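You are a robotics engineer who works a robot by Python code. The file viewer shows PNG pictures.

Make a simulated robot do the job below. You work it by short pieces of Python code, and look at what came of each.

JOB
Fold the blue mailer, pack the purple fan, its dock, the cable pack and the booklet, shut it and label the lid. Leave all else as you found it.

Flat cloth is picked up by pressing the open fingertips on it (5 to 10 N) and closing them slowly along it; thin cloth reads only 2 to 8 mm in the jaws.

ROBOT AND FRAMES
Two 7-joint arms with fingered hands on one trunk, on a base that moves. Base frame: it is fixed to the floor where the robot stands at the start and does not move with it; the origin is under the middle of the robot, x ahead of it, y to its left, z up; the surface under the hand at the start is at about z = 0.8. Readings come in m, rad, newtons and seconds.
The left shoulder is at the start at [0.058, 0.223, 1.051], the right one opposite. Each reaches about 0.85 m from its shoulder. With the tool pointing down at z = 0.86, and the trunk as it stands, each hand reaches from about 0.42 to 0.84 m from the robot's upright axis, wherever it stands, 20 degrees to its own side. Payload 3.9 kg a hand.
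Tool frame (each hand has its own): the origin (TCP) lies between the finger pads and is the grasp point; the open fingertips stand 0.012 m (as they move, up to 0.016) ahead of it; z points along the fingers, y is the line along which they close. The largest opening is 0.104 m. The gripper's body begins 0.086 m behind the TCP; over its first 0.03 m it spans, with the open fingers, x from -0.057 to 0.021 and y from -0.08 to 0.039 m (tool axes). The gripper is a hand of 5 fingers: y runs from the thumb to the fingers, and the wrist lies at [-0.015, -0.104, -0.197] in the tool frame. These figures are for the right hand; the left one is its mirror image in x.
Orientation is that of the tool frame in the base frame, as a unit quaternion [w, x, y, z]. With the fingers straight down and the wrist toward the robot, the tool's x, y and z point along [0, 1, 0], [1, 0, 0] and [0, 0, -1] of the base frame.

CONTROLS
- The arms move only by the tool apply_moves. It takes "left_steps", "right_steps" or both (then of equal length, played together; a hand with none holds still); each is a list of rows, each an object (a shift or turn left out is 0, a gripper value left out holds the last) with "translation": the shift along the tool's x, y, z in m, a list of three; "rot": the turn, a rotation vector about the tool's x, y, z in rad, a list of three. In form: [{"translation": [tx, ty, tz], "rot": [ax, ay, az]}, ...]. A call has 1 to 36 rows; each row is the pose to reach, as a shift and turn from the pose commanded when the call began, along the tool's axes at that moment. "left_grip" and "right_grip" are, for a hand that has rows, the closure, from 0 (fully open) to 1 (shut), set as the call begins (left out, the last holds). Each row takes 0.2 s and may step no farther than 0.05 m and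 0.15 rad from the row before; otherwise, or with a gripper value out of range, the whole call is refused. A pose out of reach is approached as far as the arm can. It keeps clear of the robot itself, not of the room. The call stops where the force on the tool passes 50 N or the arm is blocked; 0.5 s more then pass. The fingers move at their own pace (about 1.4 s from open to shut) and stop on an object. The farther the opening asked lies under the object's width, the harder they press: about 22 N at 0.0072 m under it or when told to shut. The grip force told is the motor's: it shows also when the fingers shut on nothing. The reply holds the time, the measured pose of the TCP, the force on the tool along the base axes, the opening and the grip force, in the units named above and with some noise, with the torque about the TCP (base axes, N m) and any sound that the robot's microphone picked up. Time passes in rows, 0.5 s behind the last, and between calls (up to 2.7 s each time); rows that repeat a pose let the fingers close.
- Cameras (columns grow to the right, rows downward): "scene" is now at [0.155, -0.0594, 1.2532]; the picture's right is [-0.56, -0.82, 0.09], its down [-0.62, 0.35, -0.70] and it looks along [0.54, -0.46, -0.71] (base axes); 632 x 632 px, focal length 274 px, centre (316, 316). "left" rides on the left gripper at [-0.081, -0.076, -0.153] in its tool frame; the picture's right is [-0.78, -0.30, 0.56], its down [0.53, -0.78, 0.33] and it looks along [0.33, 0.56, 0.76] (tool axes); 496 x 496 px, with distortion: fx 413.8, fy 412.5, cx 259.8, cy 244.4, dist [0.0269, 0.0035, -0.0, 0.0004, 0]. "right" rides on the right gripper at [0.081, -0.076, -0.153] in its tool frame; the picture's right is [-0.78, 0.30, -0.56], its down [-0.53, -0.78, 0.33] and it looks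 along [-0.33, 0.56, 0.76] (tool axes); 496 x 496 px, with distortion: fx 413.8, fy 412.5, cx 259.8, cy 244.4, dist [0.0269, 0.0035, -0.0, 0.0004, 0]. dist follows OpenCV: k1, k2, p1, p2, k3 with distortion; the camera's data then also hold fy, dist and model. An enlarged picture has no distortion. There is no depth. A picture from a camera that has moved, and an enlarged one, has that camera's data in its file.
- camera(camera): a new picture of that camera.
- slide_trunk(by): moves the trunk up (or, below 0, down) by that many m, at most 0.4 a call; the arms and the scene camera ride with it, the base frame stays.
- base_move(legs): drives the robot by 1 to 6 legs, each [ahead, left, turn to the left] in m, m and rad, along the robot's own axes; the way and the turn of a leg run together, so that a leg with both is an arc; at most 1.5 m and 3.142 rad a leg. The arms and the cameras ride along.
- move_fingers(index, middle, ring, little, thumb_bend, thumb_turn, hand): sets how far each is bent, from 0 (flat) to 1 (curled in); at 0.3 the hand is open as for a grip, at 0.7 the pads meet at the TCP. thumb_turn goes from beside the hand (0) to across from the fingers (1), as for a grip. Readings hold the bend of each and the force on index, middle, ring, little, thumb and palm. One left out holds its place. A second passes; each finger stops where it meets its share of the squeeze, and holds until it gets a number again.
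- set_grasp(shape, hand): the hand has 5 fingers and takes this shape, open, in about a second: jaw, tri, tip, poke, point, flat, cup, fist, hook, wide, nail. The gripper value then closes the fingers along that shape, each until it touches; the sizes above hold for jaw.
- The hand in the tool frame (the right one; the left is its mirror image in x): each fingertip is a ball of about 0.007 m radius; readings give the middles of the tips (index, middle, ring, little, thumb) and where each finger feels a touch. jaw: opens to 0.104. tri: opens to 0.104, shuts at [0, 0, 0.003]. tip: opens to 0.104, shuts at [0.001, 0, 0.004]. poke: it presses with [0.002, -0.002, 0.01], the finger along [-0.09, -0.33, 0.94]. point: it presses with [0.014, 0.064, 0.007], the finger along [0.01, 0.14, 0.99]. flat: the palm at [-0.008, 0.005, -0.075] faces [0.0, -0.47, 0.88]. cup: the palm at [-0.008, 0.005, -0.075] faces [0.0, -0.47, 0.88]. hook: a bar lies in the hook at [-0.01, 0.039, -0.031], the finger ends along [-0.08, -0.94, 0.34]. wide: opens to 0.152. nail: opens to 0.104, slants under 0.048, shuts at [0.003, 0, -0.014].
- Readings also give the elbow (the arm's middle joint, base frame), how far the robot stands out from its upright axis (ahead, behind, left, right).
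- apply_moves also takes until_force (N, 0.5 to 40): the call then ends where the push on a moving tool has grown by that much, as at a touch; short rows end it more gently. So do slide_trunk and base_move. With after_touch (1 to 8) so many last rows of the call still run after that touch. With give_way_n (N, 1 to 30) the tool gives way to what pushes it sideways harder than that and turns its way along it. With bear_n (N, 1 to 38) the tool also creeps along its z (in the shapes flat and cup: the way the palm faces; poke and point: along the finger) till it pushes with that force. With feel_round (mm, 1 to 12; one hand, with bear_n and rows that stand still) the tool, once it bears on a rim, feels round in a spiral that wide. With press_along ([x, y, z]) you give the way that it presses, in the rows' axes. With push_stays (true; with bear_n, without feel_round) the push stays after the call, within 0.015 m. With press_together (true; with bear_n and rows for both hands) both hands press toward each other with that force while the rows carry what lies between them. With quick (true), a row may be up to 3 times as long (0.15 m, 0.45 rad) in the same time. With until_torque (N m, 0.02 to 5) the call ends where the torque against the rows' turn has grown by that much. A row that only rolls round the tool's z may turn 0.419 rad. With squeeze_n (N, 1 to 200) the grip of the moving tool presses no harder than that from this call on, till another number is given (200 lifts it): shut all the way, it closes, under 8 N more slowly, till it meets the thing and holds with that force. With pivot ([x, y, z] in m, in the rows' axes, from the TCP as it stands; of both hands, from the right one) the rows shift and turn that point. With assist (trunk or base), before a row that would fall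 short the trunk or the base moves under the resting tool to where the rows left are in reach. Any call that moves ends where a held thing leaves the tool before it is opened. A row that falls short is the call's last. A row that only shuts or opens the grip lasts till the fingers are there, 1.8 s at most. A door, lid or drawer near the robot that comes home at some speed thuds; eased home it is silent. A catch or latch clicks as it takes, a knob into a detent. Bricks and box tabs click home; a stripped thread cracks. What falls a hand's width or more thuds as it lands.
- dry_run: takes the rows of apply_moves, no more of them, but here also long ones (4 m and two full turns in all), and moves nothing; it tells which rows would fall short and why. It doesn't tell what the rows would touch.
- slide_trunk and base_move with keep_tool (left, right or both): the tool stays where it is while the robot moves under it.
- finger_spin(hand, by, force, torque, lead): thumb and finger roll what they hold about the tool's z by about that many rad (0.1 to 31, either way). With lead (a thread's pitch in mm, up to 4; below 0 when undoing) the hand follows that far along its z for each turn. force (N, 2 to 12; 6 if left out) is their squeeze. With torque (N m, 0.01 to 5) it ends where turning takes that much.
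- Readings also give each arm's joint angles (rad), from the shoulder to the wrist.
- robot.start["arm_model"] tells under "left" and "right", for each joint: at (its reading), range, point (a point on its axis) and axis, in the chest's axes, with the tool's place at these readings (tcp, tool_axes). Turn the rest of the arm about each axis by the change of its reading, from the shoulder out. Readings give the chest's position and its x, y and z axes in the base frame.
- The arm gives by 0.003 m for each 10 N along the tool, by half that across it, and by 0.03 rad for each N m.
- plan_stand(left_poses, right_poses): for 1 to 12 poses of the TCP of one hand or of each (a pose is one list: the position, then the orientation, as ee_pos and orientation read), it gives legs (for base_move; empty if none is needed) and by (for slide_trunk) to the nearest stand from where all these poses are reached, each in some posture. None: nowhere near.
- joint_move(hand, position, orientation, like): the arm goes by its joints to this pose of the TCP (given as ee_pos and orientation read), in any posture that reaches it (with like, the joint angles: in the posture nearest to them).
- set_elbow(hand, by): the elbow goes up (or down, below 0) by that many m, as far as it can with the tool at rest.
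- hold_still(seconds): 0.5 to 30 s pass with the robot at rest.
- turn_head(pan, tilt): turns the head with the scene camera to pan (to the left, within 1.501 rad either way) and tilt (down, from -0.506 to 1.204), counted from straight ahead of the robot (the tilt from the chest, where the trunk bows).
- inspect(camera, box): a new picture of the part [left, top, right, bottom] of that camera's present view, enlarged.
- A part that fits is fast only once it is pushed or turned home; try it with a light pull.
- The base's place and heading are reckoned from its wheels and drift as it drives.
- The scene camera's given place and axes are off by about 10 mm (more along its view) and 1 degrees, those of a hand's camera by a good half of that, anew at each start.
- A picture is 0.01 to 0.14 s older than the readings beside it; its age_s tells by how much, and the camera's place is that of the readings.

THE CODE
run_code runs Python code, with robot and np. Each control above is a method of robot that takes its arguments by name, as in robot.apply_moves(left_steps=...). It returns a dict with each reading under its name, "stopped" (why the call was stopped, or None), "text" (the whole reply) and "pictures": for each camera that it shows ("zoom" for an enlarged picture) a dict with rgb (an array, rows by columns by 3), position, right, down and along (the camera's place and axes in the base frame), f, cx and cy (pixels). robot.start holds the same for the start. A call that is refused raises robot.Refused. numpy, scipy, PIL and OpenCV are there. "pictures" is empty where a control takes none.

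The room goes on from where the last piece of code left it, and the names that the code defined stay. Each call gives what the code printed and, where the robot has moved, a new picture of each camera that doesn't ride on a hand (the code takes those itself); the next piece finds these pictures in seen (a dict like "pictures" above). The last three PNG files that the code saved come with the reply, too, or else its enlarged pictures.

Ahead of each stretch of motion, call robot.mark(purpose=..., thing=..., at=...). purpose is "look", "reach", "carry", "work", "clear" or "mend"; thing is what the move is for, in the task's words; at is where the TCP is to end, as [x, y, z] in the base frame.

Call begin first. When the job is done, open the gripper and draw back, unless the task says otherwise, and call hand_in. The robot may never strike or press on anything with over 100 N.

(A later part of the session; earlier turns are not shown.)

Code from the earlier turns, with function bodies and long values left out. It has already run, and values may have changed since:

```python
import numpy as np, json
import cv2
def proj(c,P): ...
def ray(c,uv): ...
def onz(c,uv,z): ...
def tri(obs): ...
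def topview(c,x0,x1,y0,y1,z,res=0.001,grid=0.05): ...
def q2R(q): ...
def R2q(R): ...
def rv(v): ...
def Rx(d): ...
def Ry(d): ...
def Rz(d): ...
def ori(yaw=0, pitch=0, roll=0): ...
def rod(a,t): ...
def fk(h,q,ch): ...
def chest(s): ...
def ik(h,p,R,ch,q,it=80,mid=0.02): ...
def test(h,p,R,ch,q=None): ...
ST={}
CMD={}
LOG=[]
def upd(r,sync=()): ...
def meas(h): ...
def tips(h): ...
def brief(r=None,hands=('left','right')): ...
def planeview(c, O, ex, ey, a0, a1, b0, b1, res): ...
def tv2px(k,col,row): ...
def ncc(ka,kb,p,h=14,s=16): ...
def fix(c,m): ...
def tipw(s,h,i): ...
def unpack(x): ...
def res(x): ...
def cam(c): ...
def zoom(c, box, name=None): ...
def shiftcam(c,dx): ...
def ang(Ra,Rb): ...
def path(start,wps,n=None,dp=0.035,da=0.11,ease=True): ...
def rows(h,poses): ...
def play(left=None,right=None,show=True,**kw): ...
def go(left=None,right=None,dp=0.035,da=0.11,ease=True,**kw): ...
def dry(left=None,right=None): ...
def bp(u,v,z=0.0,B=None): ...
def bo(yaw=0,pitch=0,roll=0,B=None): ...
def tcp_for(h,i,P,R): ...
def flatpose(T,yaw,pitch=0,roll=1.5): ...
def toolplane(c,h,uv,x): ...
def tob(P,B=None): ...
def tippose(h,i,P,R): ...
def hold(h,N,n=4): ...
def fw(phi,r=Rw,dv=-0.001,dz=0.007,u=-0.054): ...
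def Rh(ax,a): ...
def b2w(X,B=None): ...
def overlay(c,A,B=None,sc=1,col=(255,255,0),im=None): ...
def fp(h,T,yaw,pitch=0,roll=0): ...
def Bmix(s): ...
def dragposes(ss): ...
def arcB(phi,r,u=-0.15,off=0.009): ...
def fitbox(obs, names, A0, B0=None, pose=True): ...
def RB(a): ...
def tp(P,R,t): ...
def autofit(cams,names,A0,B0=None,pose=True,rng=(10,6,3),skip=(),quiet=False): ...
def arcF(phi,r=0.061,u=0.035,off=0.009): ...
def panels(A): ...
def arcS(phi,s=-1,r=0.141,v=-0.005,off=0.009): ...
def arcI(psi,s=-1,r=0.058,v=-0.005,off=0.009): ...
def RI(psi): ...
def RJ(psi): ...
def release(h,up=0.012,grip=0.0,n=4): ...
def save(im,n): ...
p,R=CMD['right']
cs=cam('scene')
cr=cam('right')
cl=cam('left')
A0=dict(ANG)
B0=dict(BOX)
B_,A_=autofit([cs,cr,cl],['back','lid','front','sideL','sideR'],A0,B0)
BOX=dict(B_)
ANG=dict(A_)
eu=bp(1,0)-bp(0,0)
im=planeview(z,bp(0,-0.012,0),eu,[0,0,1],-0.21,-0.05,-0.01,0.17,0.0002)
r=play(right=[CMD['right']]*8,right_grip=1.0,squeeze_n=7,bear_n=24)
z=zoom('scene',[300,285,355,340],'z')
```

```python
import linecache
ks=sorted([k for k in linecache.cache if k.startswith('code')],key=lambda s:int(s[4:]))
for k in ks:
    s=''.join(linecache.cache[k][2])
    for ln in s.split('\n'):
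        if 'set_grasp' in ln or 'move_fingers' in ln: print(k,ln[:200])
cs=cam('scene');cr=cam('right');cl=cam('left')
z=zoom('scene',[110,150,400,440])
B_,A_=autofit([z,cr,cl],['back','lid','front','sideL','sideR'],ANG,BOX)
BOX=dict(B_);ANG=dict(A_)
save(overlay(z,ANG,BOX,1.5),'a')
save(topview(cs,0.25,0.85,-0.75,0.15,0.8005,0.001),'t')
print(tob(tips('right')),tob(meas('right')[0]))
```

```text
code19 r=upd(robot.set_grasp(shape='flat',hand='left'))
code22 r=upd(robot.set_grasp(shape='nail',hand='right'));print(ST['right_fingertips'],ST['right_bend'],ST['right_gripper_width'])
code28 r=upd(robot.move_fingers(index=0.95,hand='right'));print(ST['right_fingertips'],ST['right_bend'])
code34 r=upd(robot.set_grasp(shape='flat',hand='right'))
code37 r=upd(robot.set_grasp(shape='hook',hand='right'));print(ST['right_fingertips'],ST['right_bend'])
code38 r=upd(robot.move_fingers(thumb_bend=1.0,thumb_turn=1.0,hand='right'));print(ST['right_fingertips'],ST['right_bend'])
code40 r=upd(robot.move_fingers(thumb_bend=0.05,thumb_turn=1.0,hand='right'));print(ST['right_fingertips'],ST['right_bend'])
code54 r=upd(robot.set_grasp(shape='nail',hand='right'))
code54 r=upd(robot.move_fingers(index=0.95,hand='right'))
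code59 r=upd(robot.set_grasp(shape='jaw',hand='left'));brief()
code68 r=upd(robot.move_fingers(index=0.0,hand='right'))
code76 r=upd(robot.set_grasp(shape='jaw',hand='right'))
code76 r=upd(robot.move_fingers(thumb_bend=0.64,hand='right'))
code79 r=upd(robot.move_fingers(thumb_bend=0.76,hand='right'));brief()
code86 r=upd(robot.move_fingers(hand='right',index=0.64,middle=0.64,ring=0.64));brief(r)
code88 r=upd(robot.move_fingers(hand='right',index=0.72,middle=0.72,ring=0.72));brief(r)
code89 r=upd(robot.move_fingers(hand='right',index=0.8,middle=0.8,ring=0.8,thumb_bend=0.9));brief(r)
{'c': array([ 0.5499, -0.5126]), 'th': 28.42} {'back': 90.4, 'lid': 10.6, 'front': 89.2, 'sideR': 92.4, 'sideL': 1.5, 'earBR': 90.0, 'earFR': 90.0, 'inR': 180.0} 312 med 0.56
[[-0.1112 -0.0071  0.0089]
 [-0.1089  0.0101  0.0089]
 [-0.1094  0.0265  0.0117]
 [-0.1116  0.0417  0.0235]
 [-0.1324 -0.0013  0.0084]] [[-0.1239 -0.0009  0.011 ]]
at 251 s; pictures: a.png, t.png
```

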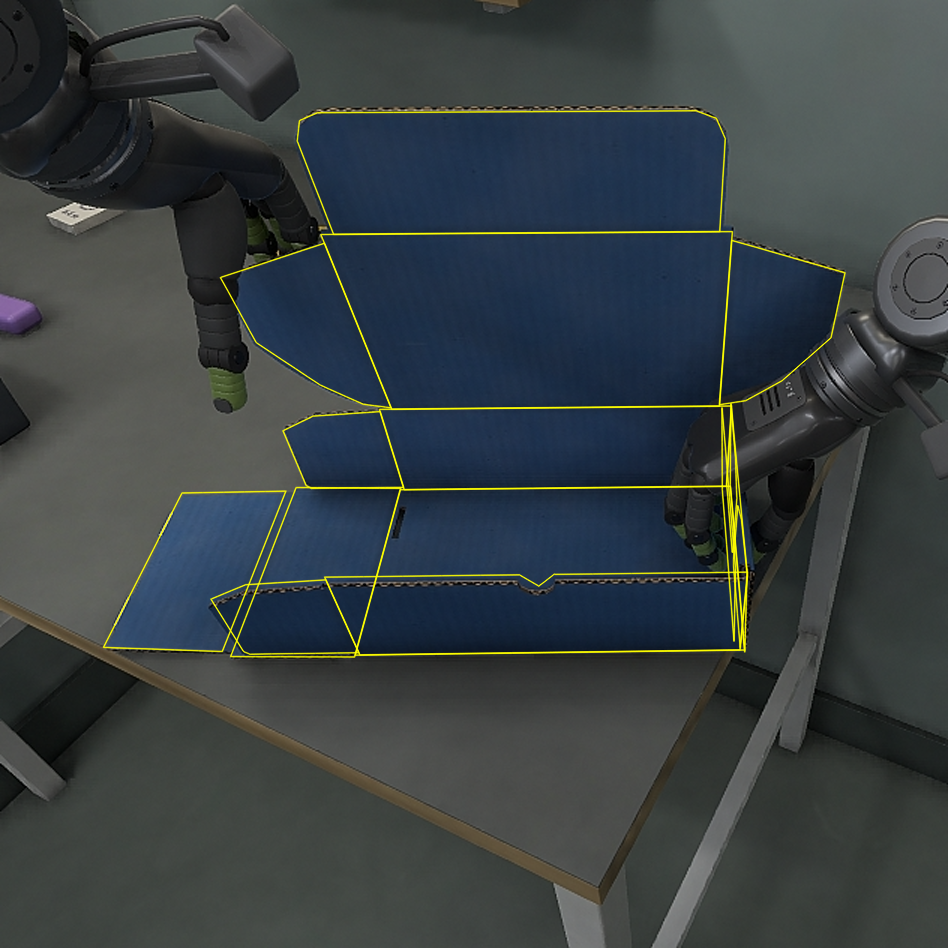

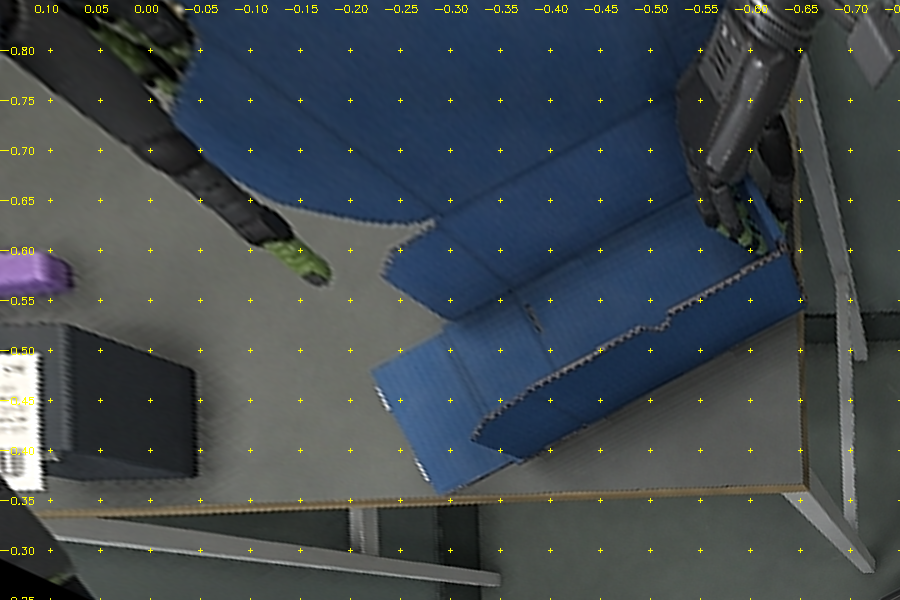

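```python
last=None
for l in LOG:
    key=(l.get('right_shape'),tuple(np.round(l.get('right_bend',[0]),1)))
    if key!=last: print(l['t'],l.get('right_shape'),l.get('right_bend'),l.get('right_fingertips'))
    last=key
print(robot.start['arm_model']['left'])
```

```text
11.7 jaw [0.3, 0.3, 0.3, 0.3, 0.3, 0.97] [[0.0059, 0.0576, 0.0032], [-0.0115, 0.0593, 0.0035], [-0.0278, 0.0591, 0.0002], [-0.0427, 0.0575, -0.0191], [-0.0005, -0.0596, 0.0018]]
37.8 nail [0.66, 0.94, 0.95, 0.97, 0.43, 1.0] [[0.0017, 0.0257, -0.0143], [-0.0089, -0.0041, -0.0478], [-0.0252, -0.0066, -0.0562], [-0.0363, -0.0079, -0.0615], [0.0009, -0.0272, -0.0155]]
46.6 fingers [0.95, 0.93, 0.95, 0.96, 0.44, 1.0] [[0.0052, -0.0117, -0.05], [-0.0093, -0.0042, -0.0467], [-0.0249, -0.0073, -0.055], [-0.0363, -0.0079, -0.0615], [0.004, -0.027, -0.0152]]
63.3 flat [0.01, 0.0, 0.0, 0.01, 0.7, 0.0] [[0.0116, 0.096, -0.0246], [-0.0107, 0.1057, -0.0203], [-0.0323, 0.0983, -0.0243], [-0.0559, 0.075, -0.0362], [0.0409, 0.0559, -0.0473]]
73.8 hook [0.59, 0.52, 0.58, 0.67, 0.77, 0.13] [[0.0079, 0.0342, -0.0163], [-0.0095, 0.037, -0.0115], [-0.0284, 0.0308, -0.0152], [-0.0476, 0.0199, -0.0309], [0.0492, 0.0472, -0.0421]]
83.2 fingers [0.57, 0.52, 0.58, 0.67, 0.0, 0.99] [[0.0066, 0.0349, -0.0158], [-0.0095, 0.037, -0.0115], [-0.0284, 0.0308, -0.0152], [-0.0476, 0.0199, -0.0309], [0.0036, -0.0772, -0.0073]]
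84.9 fingers [0.58, 0.52, 0.58, 0.67, 0.19, 0.97] [[0.0082, 0.0343, -0.0159], [-0.0095, 0.037, -0.0115], [-0.0284, 0.0308, -0.0152], [-0.0476, 0.0199, -0.0309], [-0.0009, -0.071, -0.0027]]
87.4 fingers [0.58, 0.52, 0.58, 0.67, 0.0, 0.98] [[0.0082, 0.0343, -0.0159], [-0.0095, 0.037, -0.0115], [-0.0284, 0.0308, -0.0152], [-0.0476, 0.0199, -0.0309], [-0.0013, -0.0743, -0.0052]]
114.1 nail [0.65, 0.93, 0.95, 0.96, 0.43, 1.0] [[0.0014, 0.0273, -0.0136], [-0.0088, -0.0043, -0.0468], [-0.025, -0.0068, -0.0563], [-0.0364, -0.0084, -0.0617], [0.0001, -0.0279, -0.0156]]
117.0 fingers [0.95, 0.93, 0.95, 0.96, 0.43, 1.0] [[0.0046, -0.0113, -0.0492], [-0.0088, -0.0043, -0.0468], [-0.025, -0.0068, -0.0563], [-0.0373, -0.008, -0.0609], [0.0001, -0.0279, -0.0156]]
191.3 fingers [0.15, 0.93, 0.95, 0.96, 0.43, 1.0] [[0.0098, 0.0818, -0.0151], [-0.0088, -0.0043, -0.0468], [-0.025, -0.0068, -0.0563], [-0.0373, -0.008, -0.0609], [0.0012, -0.0284, -0.0147]]
194.5 fingers [0.0, 0.93, 0.95, 0.96, 0.44, 1.0] [[0.0107, 0.0962, -0.0241], [-0.0088, -0.0043, -0.0468], [-0.025, -0.0068, -0.0563], [-0.0373, -0.008, -0.0609], [0.0012, -0.0284, -0.0147]]
226.8 fingers [0.3, 0.32, 0.3, 0.3, 0.45, 0.98] [[0.0057, 0.0588, 0.0032], [-0.0109, 0.0565, 0.0057], [-0.0266, 0.0595, 0.0003], [-0.0429, 0.0566, -0.0193], [0.0062, -0.0154, 0.0038]]
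239.7 fingers [0.29, 0.29, 0.3, 0.3, 0.8, 1.0] [[0.0063, 0.0601, 0.0023], [-0.0114, 0.061, 0.0049], [-0.0266, 0.0595, 0.0003], [-0.0429, 0.0566, -0.0193], [0.0037, 0.0034, -0.0015]]
247.5 jaw [0.63, 0.64, 0.65, 0.67, 0.73, 1.0] [[0.0065, 0.0149, 0.0056], [-0.0113, 0.0151, 0.003], [-0.0289, 0.0145, 0.0008], [-0.0423, 0.0135, -0.0117], [0.0028, -0.0048, 0.0013]]
249.3 jaw [0.65, 0.66, 0.66, 0.67, 0.68, 1.0] [[0.0058, 0.0141, 0.0044], [-0.0116, 0.0144, 0.0028], [-0.028, 0.0133, 0.0001], [-0.0423, 0.0135, -0.0117], [0.0028, -0.0048, 0.0013]]
251.4 jaw [0.67, 0.65, 0.66, 0.68, 0.67, 1.0] [[0.0057, 0.0128, 0.0026], [-0.0116, 0.0144, 0.0028], [-0.028, 0.0133, 0.0001], [-0.0432, 0.0109, -0.0117], [0.0008, -0.0086, 0.0023]]
{'at': [1.45438, -0.07069, -1.04057, 1.66679, 0.56933, -2.01044, 1.22208], 'range': [[-1.15192, 2.96706], [-0.40143, 2.56563], [-2.56563, 2.56563], [0.03491, 2.51327], [-2.86234, 2.86234], [-2.00713, 2.00713], [-3.00197, 3.00197]], 'point': [[0.0391, 0.1559, 0.0002], [0.0392, 0.2254, 0.0], [0.1365, 0.2184, -0.0113], [0.3637, 0.1848, -0.0274], [0.374, 0.0996, 0.0216], [0.354, -0.0749, 0.1285], [0.3939, -0.075, 0.0907]], 'axis': [[-0.0004, -1.0, 0.0022], [0.1155, 0.0021, 0.9933], [-0.9908, 0.0713, 0.115], [-0.1353, -0.5062, -0.8517], [0.0974, 0.8487, -0.5199], [-0.6455, -0.3437, -0.682], [-0.7269, 0.0026, 0.6867]], 'slides': [False, False, False, False, False, False, False], 'tcp': [0.4899, -0.0905, -0.0485], 'tool_axes': [[0.0004, 1.0, -0.0033], [0.9859, 0.0001, 0.1673], [0.1673, -0.0033, -0.9859]], 'P': array([[ 0.0391,  0.1559,  0.0002],
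       [ 0.0392,  0.2254,  0.    ],
       [ 0.1365,  0.2184, -0.0113],
       [ 0.3637,  0.1848, -0.0274],
       [ 0.374 ,  0.0996,  0.0216],
       [ 0.354 , -0.0749,  0.1285],
       [ 0.3939, -0.075 ,  0.0907]]), 'A': array([[-0.0004, -1.    ,  0.0022],
       [ 0.1155,  0.0021,  0.9933],
       [-0.9908,  0.0713,  0.115 ],
       [-0.1353, -0.5062, -0.8517],
       [ 0.0974,  0.8487, -0.5199],
       [-0.6455, -0.3437, -0.682 ],
       [-0.7269,  0.0026,  0.6867]]), 'q0': array([ 1.4544, -0.0707, -1.0406,  1.6668,  0.5693, -2.0104,  1.2221]), 'rg': array([[-1.1519,  2.9671],
       [-0.4014,  2.5656],
       [-2.5656,  2.5656],
       [ 0.0349,  2.5133],
       [-2.8623,  2.8623],
       [-2.0071,  2.0071],
       [-3.002 ,  3.002 ]]), 'R0': array([[ 0.0004,  0.9859,  0.1673],
       [ 1.    ,  0.0001, -0.0033],
       [-0.0033,  0.1673, -0.9859]])}
at 251 s; pictures: none, as the robot has not moved
```

```python
ixl=np.array([-0.0107,0.0962,-0.0241])
def arcE(a,t=1,r=0.055,off=0.009,h=0.04,s=1):
    a=np.radians(a);return bp(s*(0.1225+r*np.cos(a)+off*np.sin(a)),t*(0.0765-r*np.sin(a)+off*np.cos(a)),h)
pl,Rl=CMD['left'];print(tob(pl),tob(tips('left')))
eu=bp(1,0)-bp(0,0);ev=bp(0,1)-bp(0,0)
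Re=bo(-62,-5)
W0=[(pl+eu*0.07+ev*0.008,bo(-14,0)),(pl+eu*0.13+ev*0.02+[0,0,-0.04],bo(-38,-3)),tp(bp(0.25,0.10,0.07),Re,ixl)]
W1=[tp(bp(0.215,0.102,0.04),Re,ixl),tp(bp(0.18,0.097,0.032),Re,ixl)]
W2=[tp(arcE(a,1,h=h),bo(y,-5),ixl) for a,y,h in [(0,-62,0.032),(30,-62,0.034),(60,-60,0.038),(90,-55,0.042),(120,-50,0.045),(142,-45,0.046),(160,-42,0.046)]]
W3=[tp(bp(0.176,-0.099,0.035),bo(-78,-5),ixl),tp(bp(0.132,-0.0255,0.035),bo(-78,-5),ixl),tp(bp(0.076,-0.052,0.036),bo(-88,-5),ixl)]
dry(left=W0+W1+W2+W3)
ch=(np.array(ST['chest position']),np.array(ST['chest axes']).T)
q=ST['left_joint angles']
for p_,R_ in W0+W1+W2[::2]+W3: q=test('left',p_,R_,ch,q)
```

```text
[[0.1421 0.0199 0.1859]] [[ 0.1301  0.0761  0.1811]
 [ 0.1475  0.0771  0.1805]
 [ 0.1643  0.0791  0.1834]
 [ 0.1801  0.0772  0.2021]
 [ 0.1504 -0.0417  0.1817]]
every row is in reach
left fingertips at the last pose, as now bent (base frame): [[0.45, -0.434, 0.814], [0.465, -0.426, 0.813], [0.48, -0.417, 0.817], [0.491, -0.408, 0.835], [0.396, -0.33, 0.825]]
left [ 0.47 -0.31  0.99] err 0.000 0.000 [ 1.6   0.96 -1.17  1.62  1.28 -1.31  0.41] elbow [ 0.08 -0.3   1.09] wrist [ 0.37 -0.32  1.19]
left [ 0.46 -0.25  0.95] err 0.000 0.000 [ 1.52  0.96 -1.13  1.3   1.59 -1.29 -0.35] elbow [ 0.08 -0.3   1.07] wrist [ 0.37 -0.22  1.15]
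left [ 0.44 -0.18  0.86] err 0.000 0.000 [ 1.45  0.72 -0.99  0.6   1.65 -1.47 -1.25] elbow [ 0.15 -0.32  1.05] wrist [ 0.38 -0.12  1.06]
left [ 0.46 -0.21  0.83] err 0.000 0.000 [ 1.35  0.72 -0.96  0.73  1.62 -1.4  -1.17] elbow [ 0.15 -0.33  1.02] wrist [ 0.4  -0.15  1.03]
left [ 0.47 -0.25  0.82] err 0.000 0.000 [ 1.3   0.73 -0.97  0.88  1.61 -1.35 -1.05] elbow [ 0.14 -0.33  1.01] wrist [ 0.41 -0.18  1.02]
left [ 0.46 -0.25  0.82] err 0.000 0.000 [ 1.27  0.78 -0.98  0.98  1.63 -1.33 -1.  ] elbow [ 0.13 -0.32  1.01] wrist [ 0.4  -0.19  1.02]
left [ 0.43 -0.3   0.83] err 0.000 0.000 [ 1.18  0.96 -0.98  1.37  1.63 -1.25 -0.75] elbow [ 0.07 -0.31  1.01] wrist [ 0.36 -0.24  1.03]
left [ 0.44 -0.36  0.83] err 0.000 0.000 [ 1.19  0.99 -1.06  1.65  1.46 -1.14 -0.29] elbow [ 0.06 -0.3   1.01] wrist [ 0.36 -0.32  1.04]
left [ 0.47 -0.39  0.83] err 0.000 0.000 [ 1.24  0.91 -1.13  1.67  1.32 -1.12 -0.02] elbow [ 0.09 -0.31  1.01] wrist [ 0.38 -0.36  1.04]
left [ 0.32 -0.32  0.82] err 0.000 0.000 [ 1.04  1.22 -0.96  1.65  1.84 -1.28 -1.04] elbow [-0.02 -0.3   1.03] wrist [ 0.28 -0.25  1.03]
left [ 0.41 -0.33  0.82] err 0.000 0.000 [ 1.2   0.96 -1.04  1.4   1.75 -1.34 -1.02] elbow [ 0.07 -0.3   1.01] wrist [ 0.36 -0.25  1.03]
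left [ 0.43 -0.38  0.82] err 0.000 0.000 [ 1.25  0.88 -1.12  1.45  1.77 -1.36 -1.05] elbow [ 0.09 -0.31  1.01] wrist [ 0.4  -0.3   1.03]
at 251 s; pictures: scene
```

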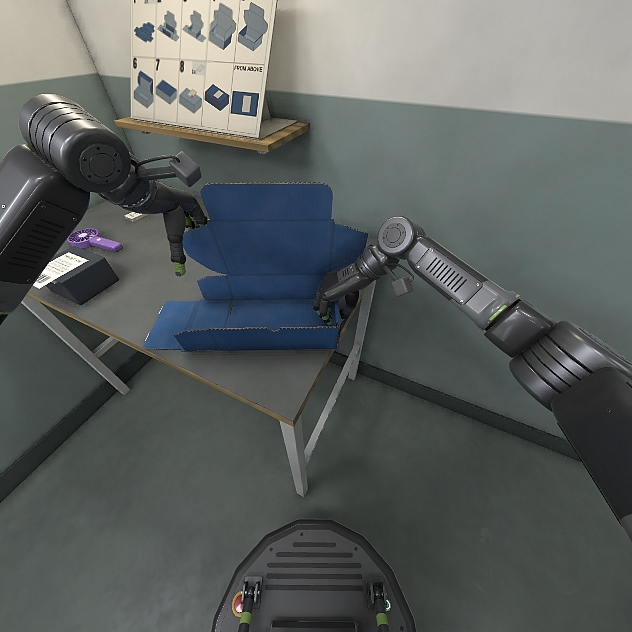

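```python
Re=bo(-62,-8)
W0=[(pl+eu*0.07+ev*0.008,bo(-14,0)),(pl+eu*0.125+ev*0.018+[0,0,-0.04],bo(-38,-4)),tp(bp(0.238,0.10,0.072),Re,ixl)]
robot.mark(purpose='reach',thing='back left ear of the mailer',at=[float(x) for x in W0[-1][0]])
r=go(left=W0,show=False)
r=upd(robot.move_fingers(hand='left',index=0.0,middle=0.95,ring=0.95,little=0.95,thumb_bend=0.62));brief(r)
print(ST['left_bend'],ST['left_fingertips'])
cs=cam('scene');cr=cam('right');cl=cam('left')
z=zoom('scene',[90,150,380,440])
B_,A_=autofit([z,cr,cl],['back','lid','front','sideL','earBL','earFL'],ANG,BOX)
save(overlay(z,A_,B_,1.5),'a');save(overlay(cl,A_,B_,2),'l')
```

```text
left p [ 0.4433 -0.1916  0.8645] F [-0.2, 0.5, 0.5] w 0.0702 ff [0.0, 0.0, 0.0, 0.0, 0.0, 0.1] q [1.368, 0.686, -0.716, 0.686, 1.381, -1.576, -1.176]
right p [ 0.6081 -0.622   0.8137] F [0.9, -1.4, 13.8] w 0.0105 ff [13.4, 0.0, 0.1, 0.4, 7.1, 0.0] q [1.264, 0.354, -1.056, 1.124, 1.644, -1.333, -1.038]
[0.24, 0.7, 0.69, 0.66, 0.6, 0.98] [[-0.0094, 0.0661, -0.0006], [0.0097, 0.0112, -0.003], [0.0283, 0.0112, -0.0026], [0.043, 0.0109, -0.0096], [-0.0063, -0.0189, 0.0033]]
{'c': array([ 0.5497, -0.512 ]), 'th': 28.54} {'back': 91.6, 'lid': 8.4, 'front': 89.8, 'sideR': 92.4, 'sideL': 0.9, 'earBR': 90.0, 'earFR': 90.0, 'inR': 180.0, 'earBL': -2.2, 'earFL': -1.1} 309 med 0.34
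at 255 s; pictures: scene, a.png, l.png
```

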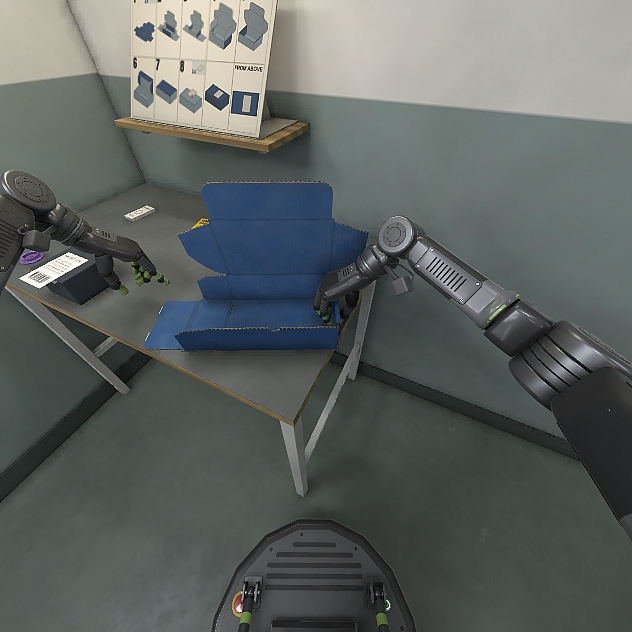

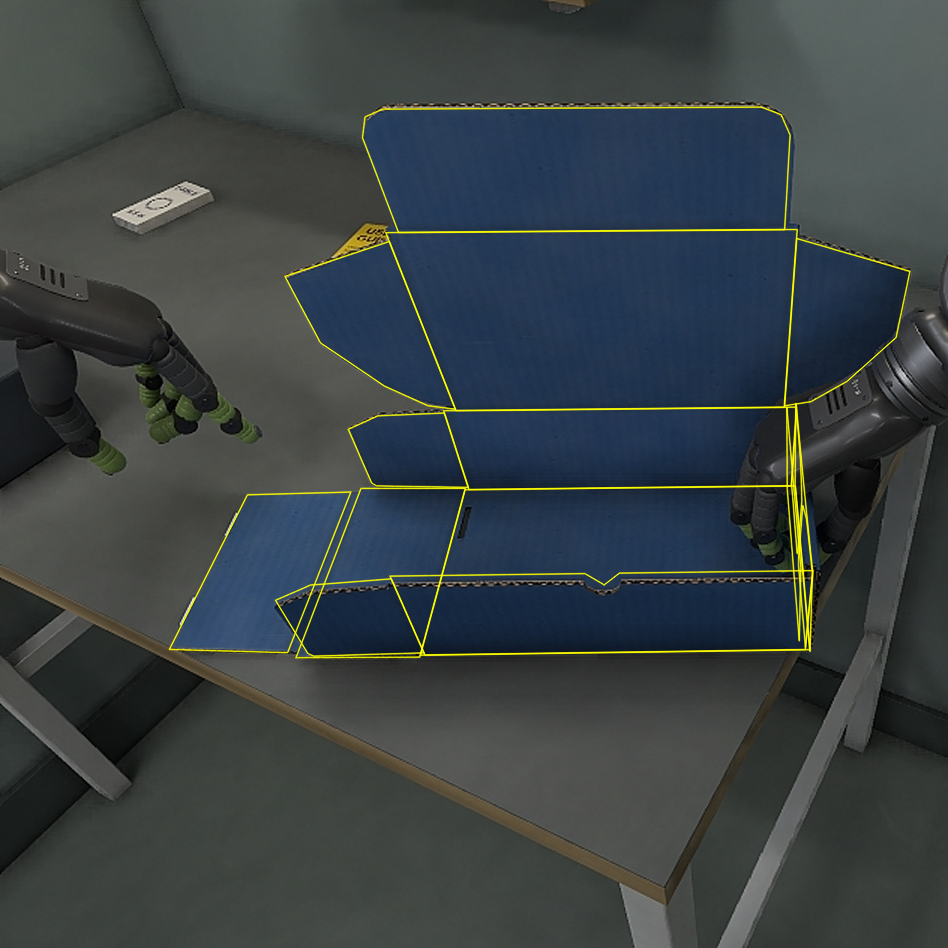

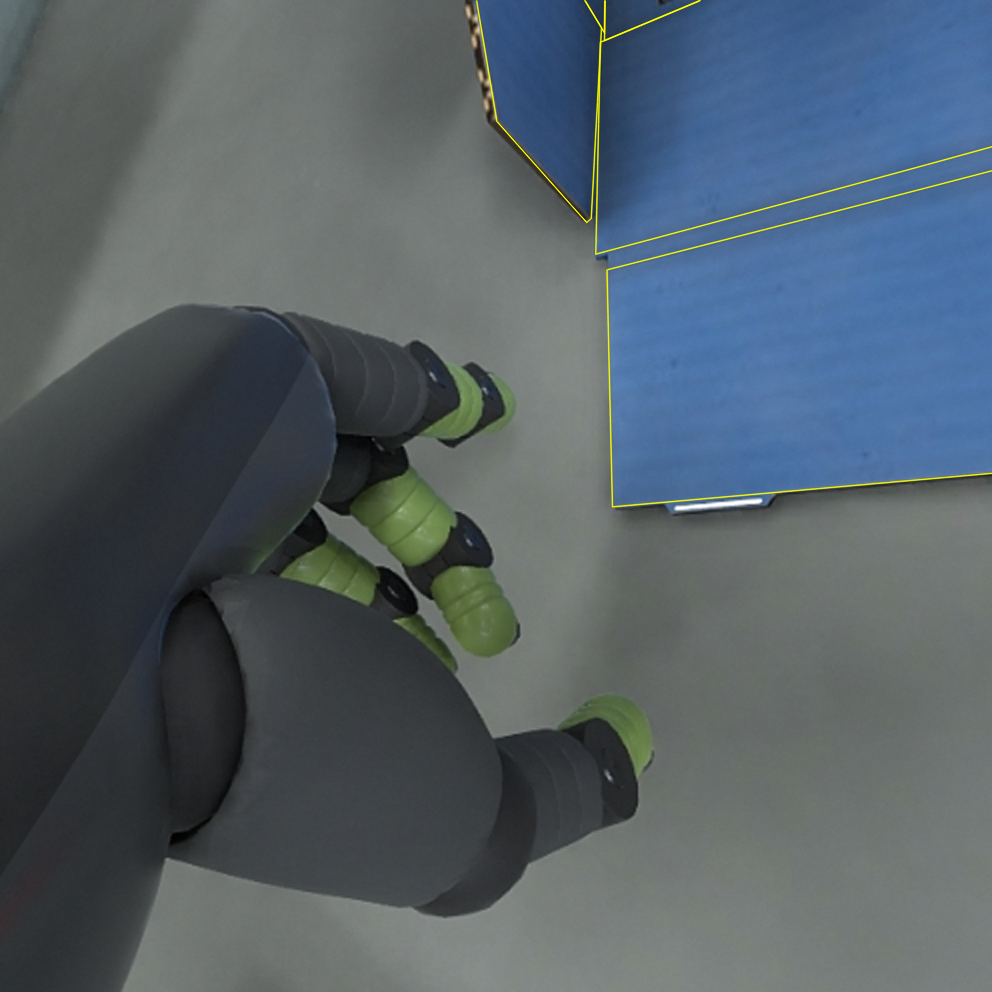

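```python
BOX=dict(B_);ANG=dict(A_)
W1=[tp(bp(0.208,0.101,0.046),Re,ixl),tp(bp(0.18,0.098,0.035),Re,ixl)]
r=go(left=W1,dp=0.018)
print(ST['left_bend'],ST['left_fingertips'],tob(tips('left'))[[0,4]])
if ST['left_bend'][0]<0.04 and ST['left_bend'][1]>0.85:
    ixl=np.array(ST['left_fingertips'][0])
    W2=[tp(arcE(a,1,h=h),bo(y,-8),ixl) for a,y,h in [(0,-62,0.035),(22,-62,0.035),(45,-61,0.037),(68,-59,0.040),(90,-55,0.042),(110,-52,0.044),(130,-48,0.046),(147,-45,0.046),(162,-43,0.046)]]
    robot.mark(purpose='work',thing='back left ear of the mailer',at=[float(x) for x in W2[-1][0]])
    r=go(left=W2,dp=0.014)
    print(ST.get('left_touch'),tob(tips('left'))[[0,4]])
cr=cam('right');cl=cam('left')
z=zoom('scene',[120,180,360,420])
save(overlay(z,dict(ANG,earBL=160),BOX,1.5),'a');save(overlay(cl,dict(ANG,earBL=160),BOX,2),'l')
```

```text
> left joints allow a turn about the tool's z of: [0.349, -3.142]
left p [ 0.4707 -0.2421  0.8254] F [-0.1, 0.6, 0.3] w 0.0878 ff [0.1, 0.0, 0.0, 0.0, 0.0, 0.0] q [1.234, 0.661, -0.705, 0.874, 1.367, -1.489, -1.031]
right p [ 0.6082 -0.6222  0.8138] F [-0.1, -1.9, 14.0] w 0.0098 ff [13.6, 0.1, 0.2, 0.1, 7.6, 0.1] q [1.264, 0.354, -1.056, 1.124, 1.642, -1.332, -1.037]
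[0.13, 0.95, 0.91, 0.82, 0.49, 0.98] [[-0.01, 0.0828, -0.0112], [0.0099, -0.0119, -0.0476], [0.0227, -0.0186, -0.0457], [0.0321, -0.0145, -0.0277], [-0.0063, -0.0189, 0.0033]] [[0.1965 0.0902 0.0223]
 [0.2888 0.0449 0.022 ]]
at 258 s; pictures: scene, a.png, l.png
```

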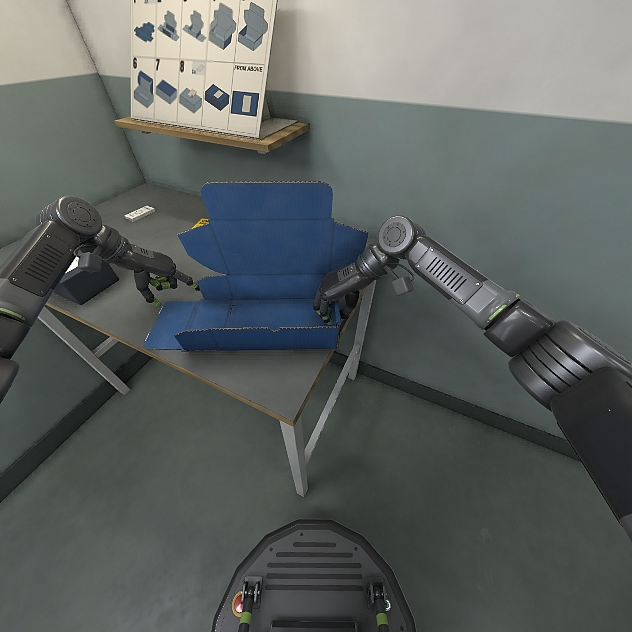

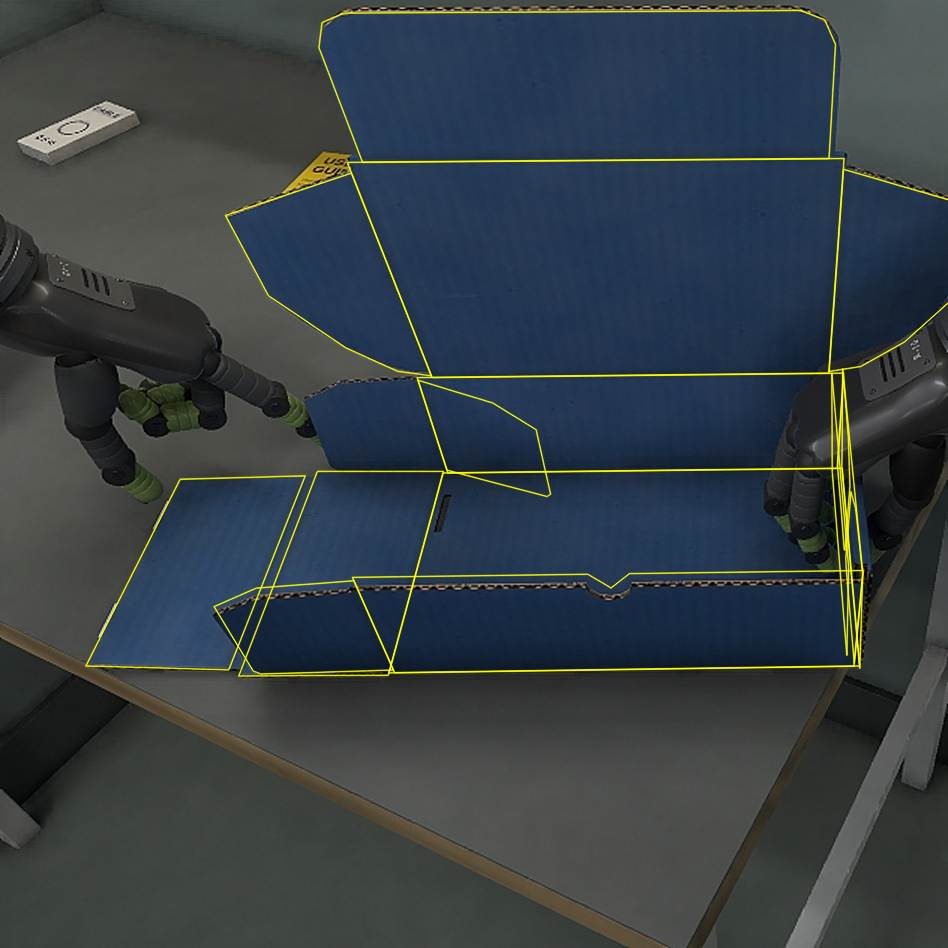

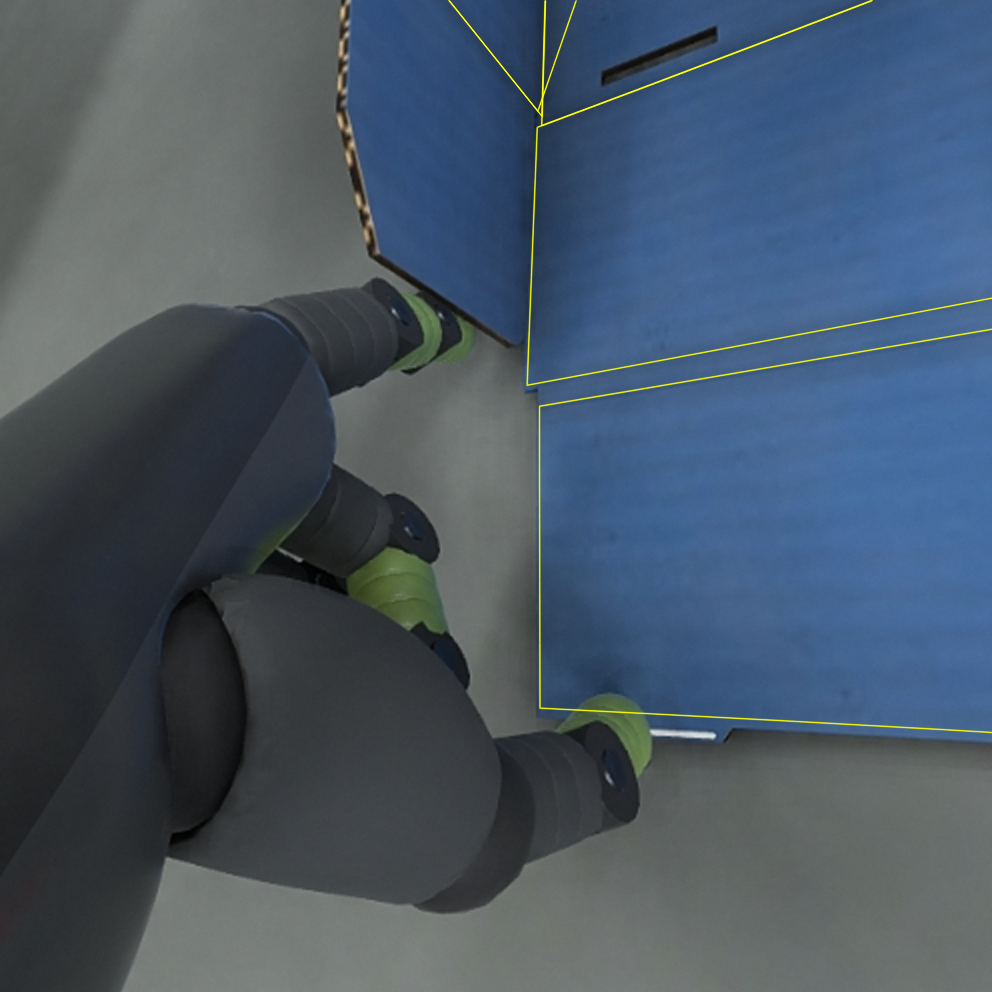

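```python
r=upd(robot.hold_still(seconds=0.5))
print(ST['left_bend'],ST['left_fingertips'],tob(tips('left'))[[0,4]])
if ST['left_bend'][0]<0.06:
    ixl=np.array([-0.0107,0.0962,-0.0241])
    W2=[tp(arcE(a,1,h=h),bo(y,-8),ixl) for a,y,h in [(0,-62,0.035),(22,-62,0.035),(45,-61,0.037),(68,-59,0.040),(90,-55,0.042),(110,-52,0.044),(130,-48,0.046),(147,-45,0.046),(162,-43,0.046)]]
    robot.mark(purpose='work',thing='back left ear of the mailer',at=[float(x) for x in W2[-1][0]])
    r=go(left=W2,dp=0.014)
    print(ST.get('left_touch'),tob(tips('left'))[[0,4]])
cr=cam('right');cl=cam('left')
z=zoom('scene',[120,180,360,420])
save(overlay(z,dict(ANG,earBL=160),BOX,1.5),'a');save(overlay(cl,dict(ANG,earBL=160),BOX,2),'l')
```

```text
[0.04, 0.95, 0.94, 0.84, 0.62, 0.97] [[-0.0107, 0.0914, -0.0201], [0.0098, -0.0104, -0.0492], [0.024, -0.0165, -0.0522], [0.0328, -0.0172, -0.0335], [-0.0063, -0.0189, 0.0033]] [[0.1878 0.0945 0.0299]
 [0.289  0.0451 0.022 ]]
  > left joints allow a turn about the tool's z of: [1.745, -3.316]
left p [ 0.4647 -0.3888  0.8354] F [0.0, -0.7, -1.2] w 0.1117 ff [0.4, 0.0, 0.1, 0.1, 0.0, 0.1] q [1.021, 0.756, -0.742, 1.632, 1.169, -1.403, -0.124]
right p [ 0.6082 -0.6222  0.8138] F [0.5, -1.1, 13.9] w 0.0097 ff [14.1, 0.1, 0.1, 0.1, 7.5, 0.1] q [1.264, 0.353, -1.056, 1.121, 1.644, -1.332, -1.04]
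[[-0.0115, 0.1108, -0.0336], None, None, None, None] [[ 0.0654  0.0509  0.0512]
 [ 0.1574 -0.0341  0.032 ]]
at 262 s; pictures: scene, a.png, l.png
```

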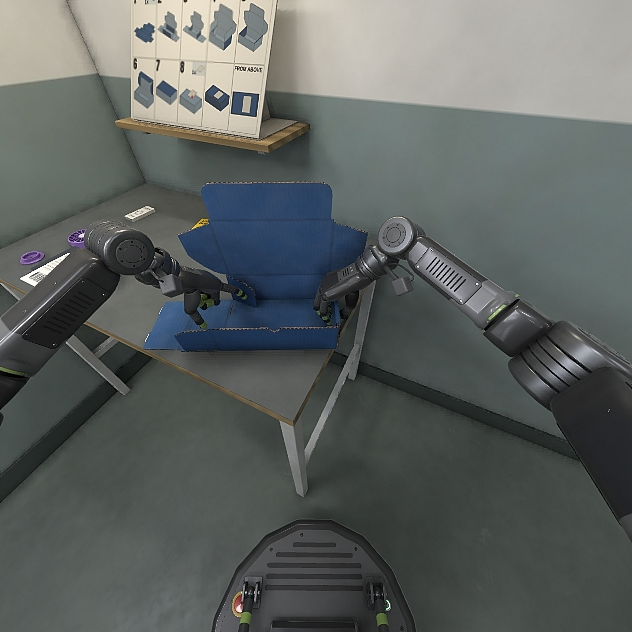

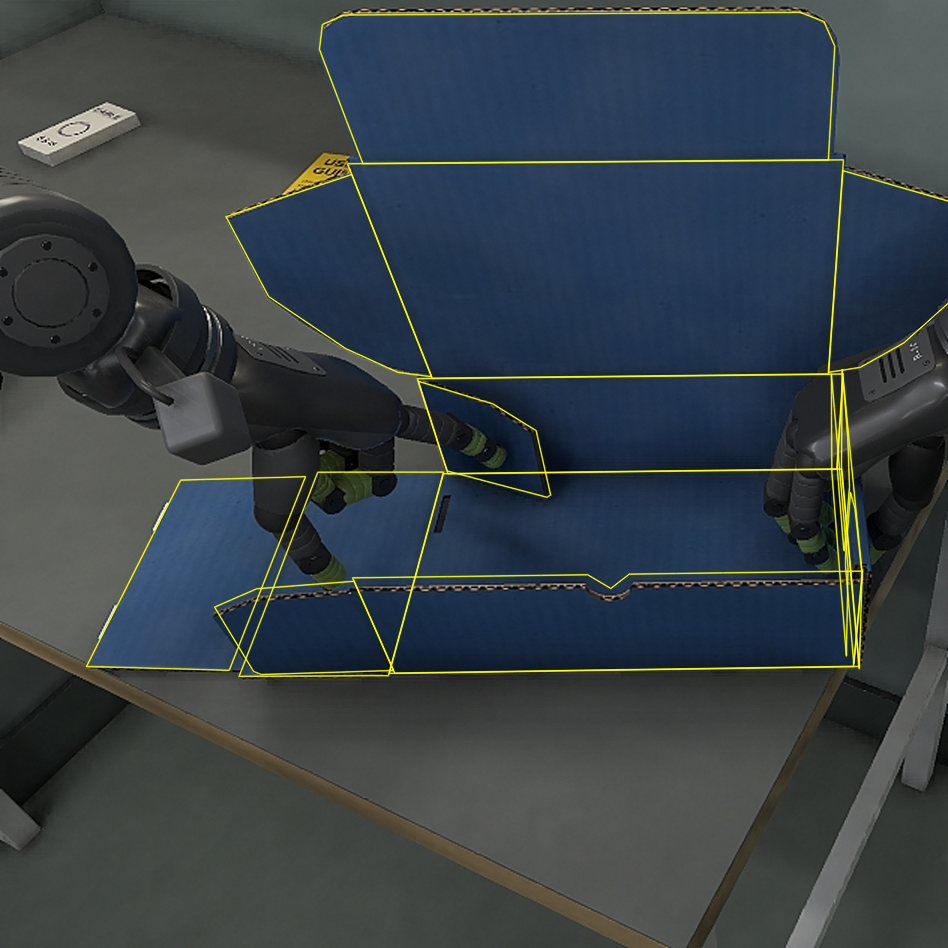

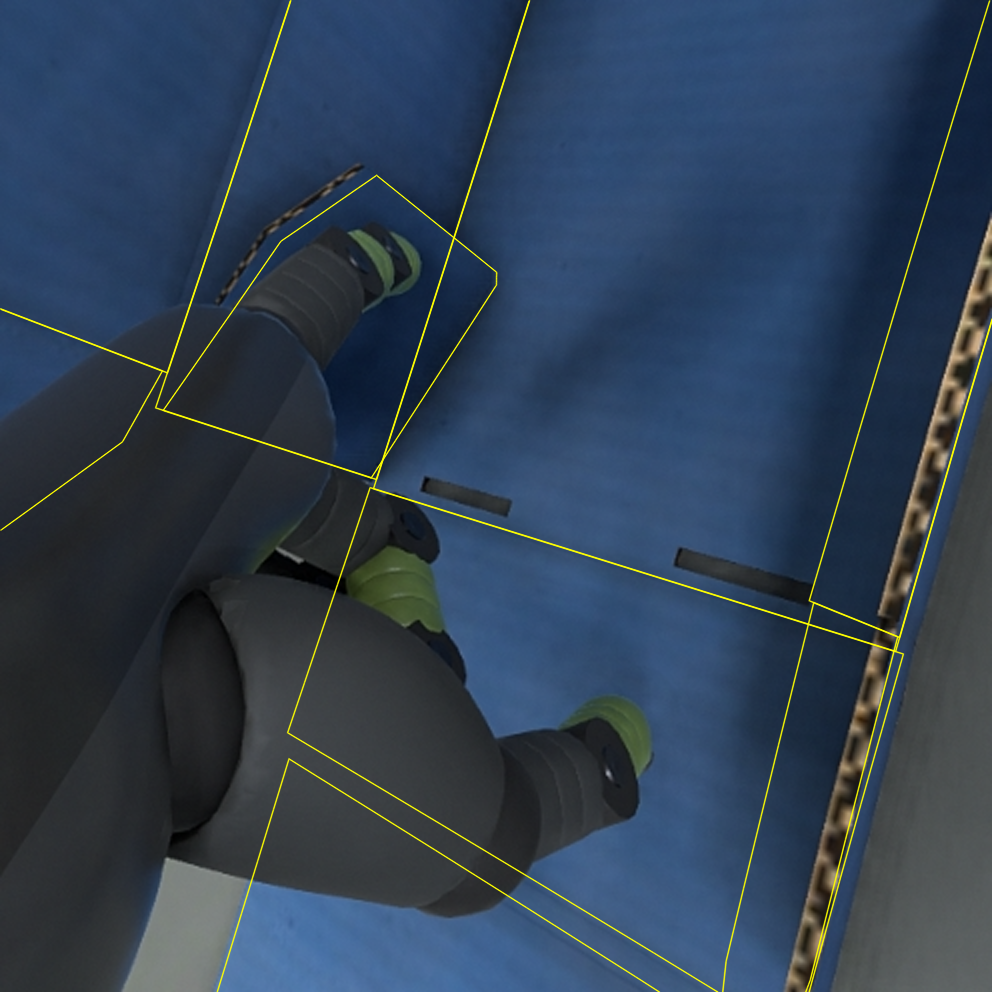

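```python
print(ST['left_fingertips'])
ixl=np.array(ST['left_fingertips'][0])
Re2=bo(-78,-8)
W=[tp(bp(0.105,0.024,0.052),bo(-54,-8),ixl),tp(bp(0.165,-0.005,0.052),bo(-62,-8),ixl),tp(bp(0.216,-0.05,0.048),bo(-70,-8),ixl),tp(bp(0.222,-0.088,0.042),bo(-76,-8),ixl),tp(bp(0.203,-0.103,0.038),Re2,ixl),tp(bp(0.177,-0.099,0.037),Re2,ixl)]
robot.mark(purpose='reach',thing='front left ear of the mailer',at=[float(x) for x in W[-1][0]])
r=go(left=W,dp=0.025)
ixl=np.array(ST['left_fingertips'][0]);print(ixl,tob(tips('left'))[[0,4]])
za=zoom('scene',[120,180,360,420])
W=[tp(bp(u,v,0.037),bo(y,-8),ixl) for u,v,y in [(0.1745,-0.085,-78),(0.172,-0.059,-78),(0.157,-0.036,-78),(0.132,-0.0255,-78),(0.105,-0.028,-78),(0.0905,-0.036,-80),(0.08,-0.046,-85),(0.076,-0.052,-88)]]
robot.mark(purpose='work',thing='front left ear of the mailer',at=[float(x) for x in W[-1][0]])
r=go(left=W,dp=0.014)
print(ST.get('left_touch'),tob(tips('left'))[[0,4]])
cl=cam('left')
z=zoom('scene',[120,180,360,420])
save(np.hstack([overlay(za,dict(ANG,earBL=84),BOX,1.25),overlay(z,dict(ANG,earBL=84,earFL=162),BOX,1.25)]),'a');save(overlay(cl,dict(ANG,earBL=84,earFL=162),BOX,2),'l')
```

```text
[[-0.0154, 0.102, -0.0333], [0.0098, -0.0104, -0.0492], [0.0237, -0.0137, -0.0555], [0.0338, -0.0141, -0.0594], [-0.0063, -0.0189, 0.0033]]
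  > left joints allow a turn about the tool's z of: [2.269, -2.269]
left p [ 0.3185 -0.3128  0.8195] F [0.9, -0.5, 0.0] w 0.1037 ff [0.0, 0.0, 0.0, 0.0, 0.1, 0.0] q [0.799, 1.124, -0.593, 1.639, 1.667, -1.456, -1.011]
right p [ 0.6081 -0.622   0.8137] F [0.6, -1.5, 14.1] w 0.0097 ff [14.5, 0.1, 0.1, 0.0, 7.3, 0.0] q [1.265, 0.354, -1.056, 1.124, 1.644, -1.333, -1.038]
[-0.0108  0.0962 -0.0246] [[ 0.1868 -0.0975  0.0282]
 [ 0.3028 -0.1182  0.016 ]]
  > left joints allow a turn about the tool's z of: [2.094, -2.269]
left p [ 0.4236 -0.3788  0.8272] F [0.6, -0.2, -0.6] w 0.1066 ff [0.8, 0.0, 0.0, 0.0, 0.0, 0.0] q [1.042, 0.77, -0.723, 1.475, 1.515, -1.588, -0.997]
right p [ 0.6081 -0.6219  0.8137] F [0.8, -1.4, 13.5] w 0.0097 ff [15.2, 0.1, 0.0, 0.0, 7.1, 0.0] q [1.265, 0.354, -1.056, 1.126, 1.644, -1.333, -1.035]
[[-0.0188, 0.1039, -0.0283], None, None, None, None] [[ 0.0748 -0.0547  0.0378]
 [ 0.1961 -0.0543  0.0236]]
at 269 s; pictures: scene, a.png, l.png
```

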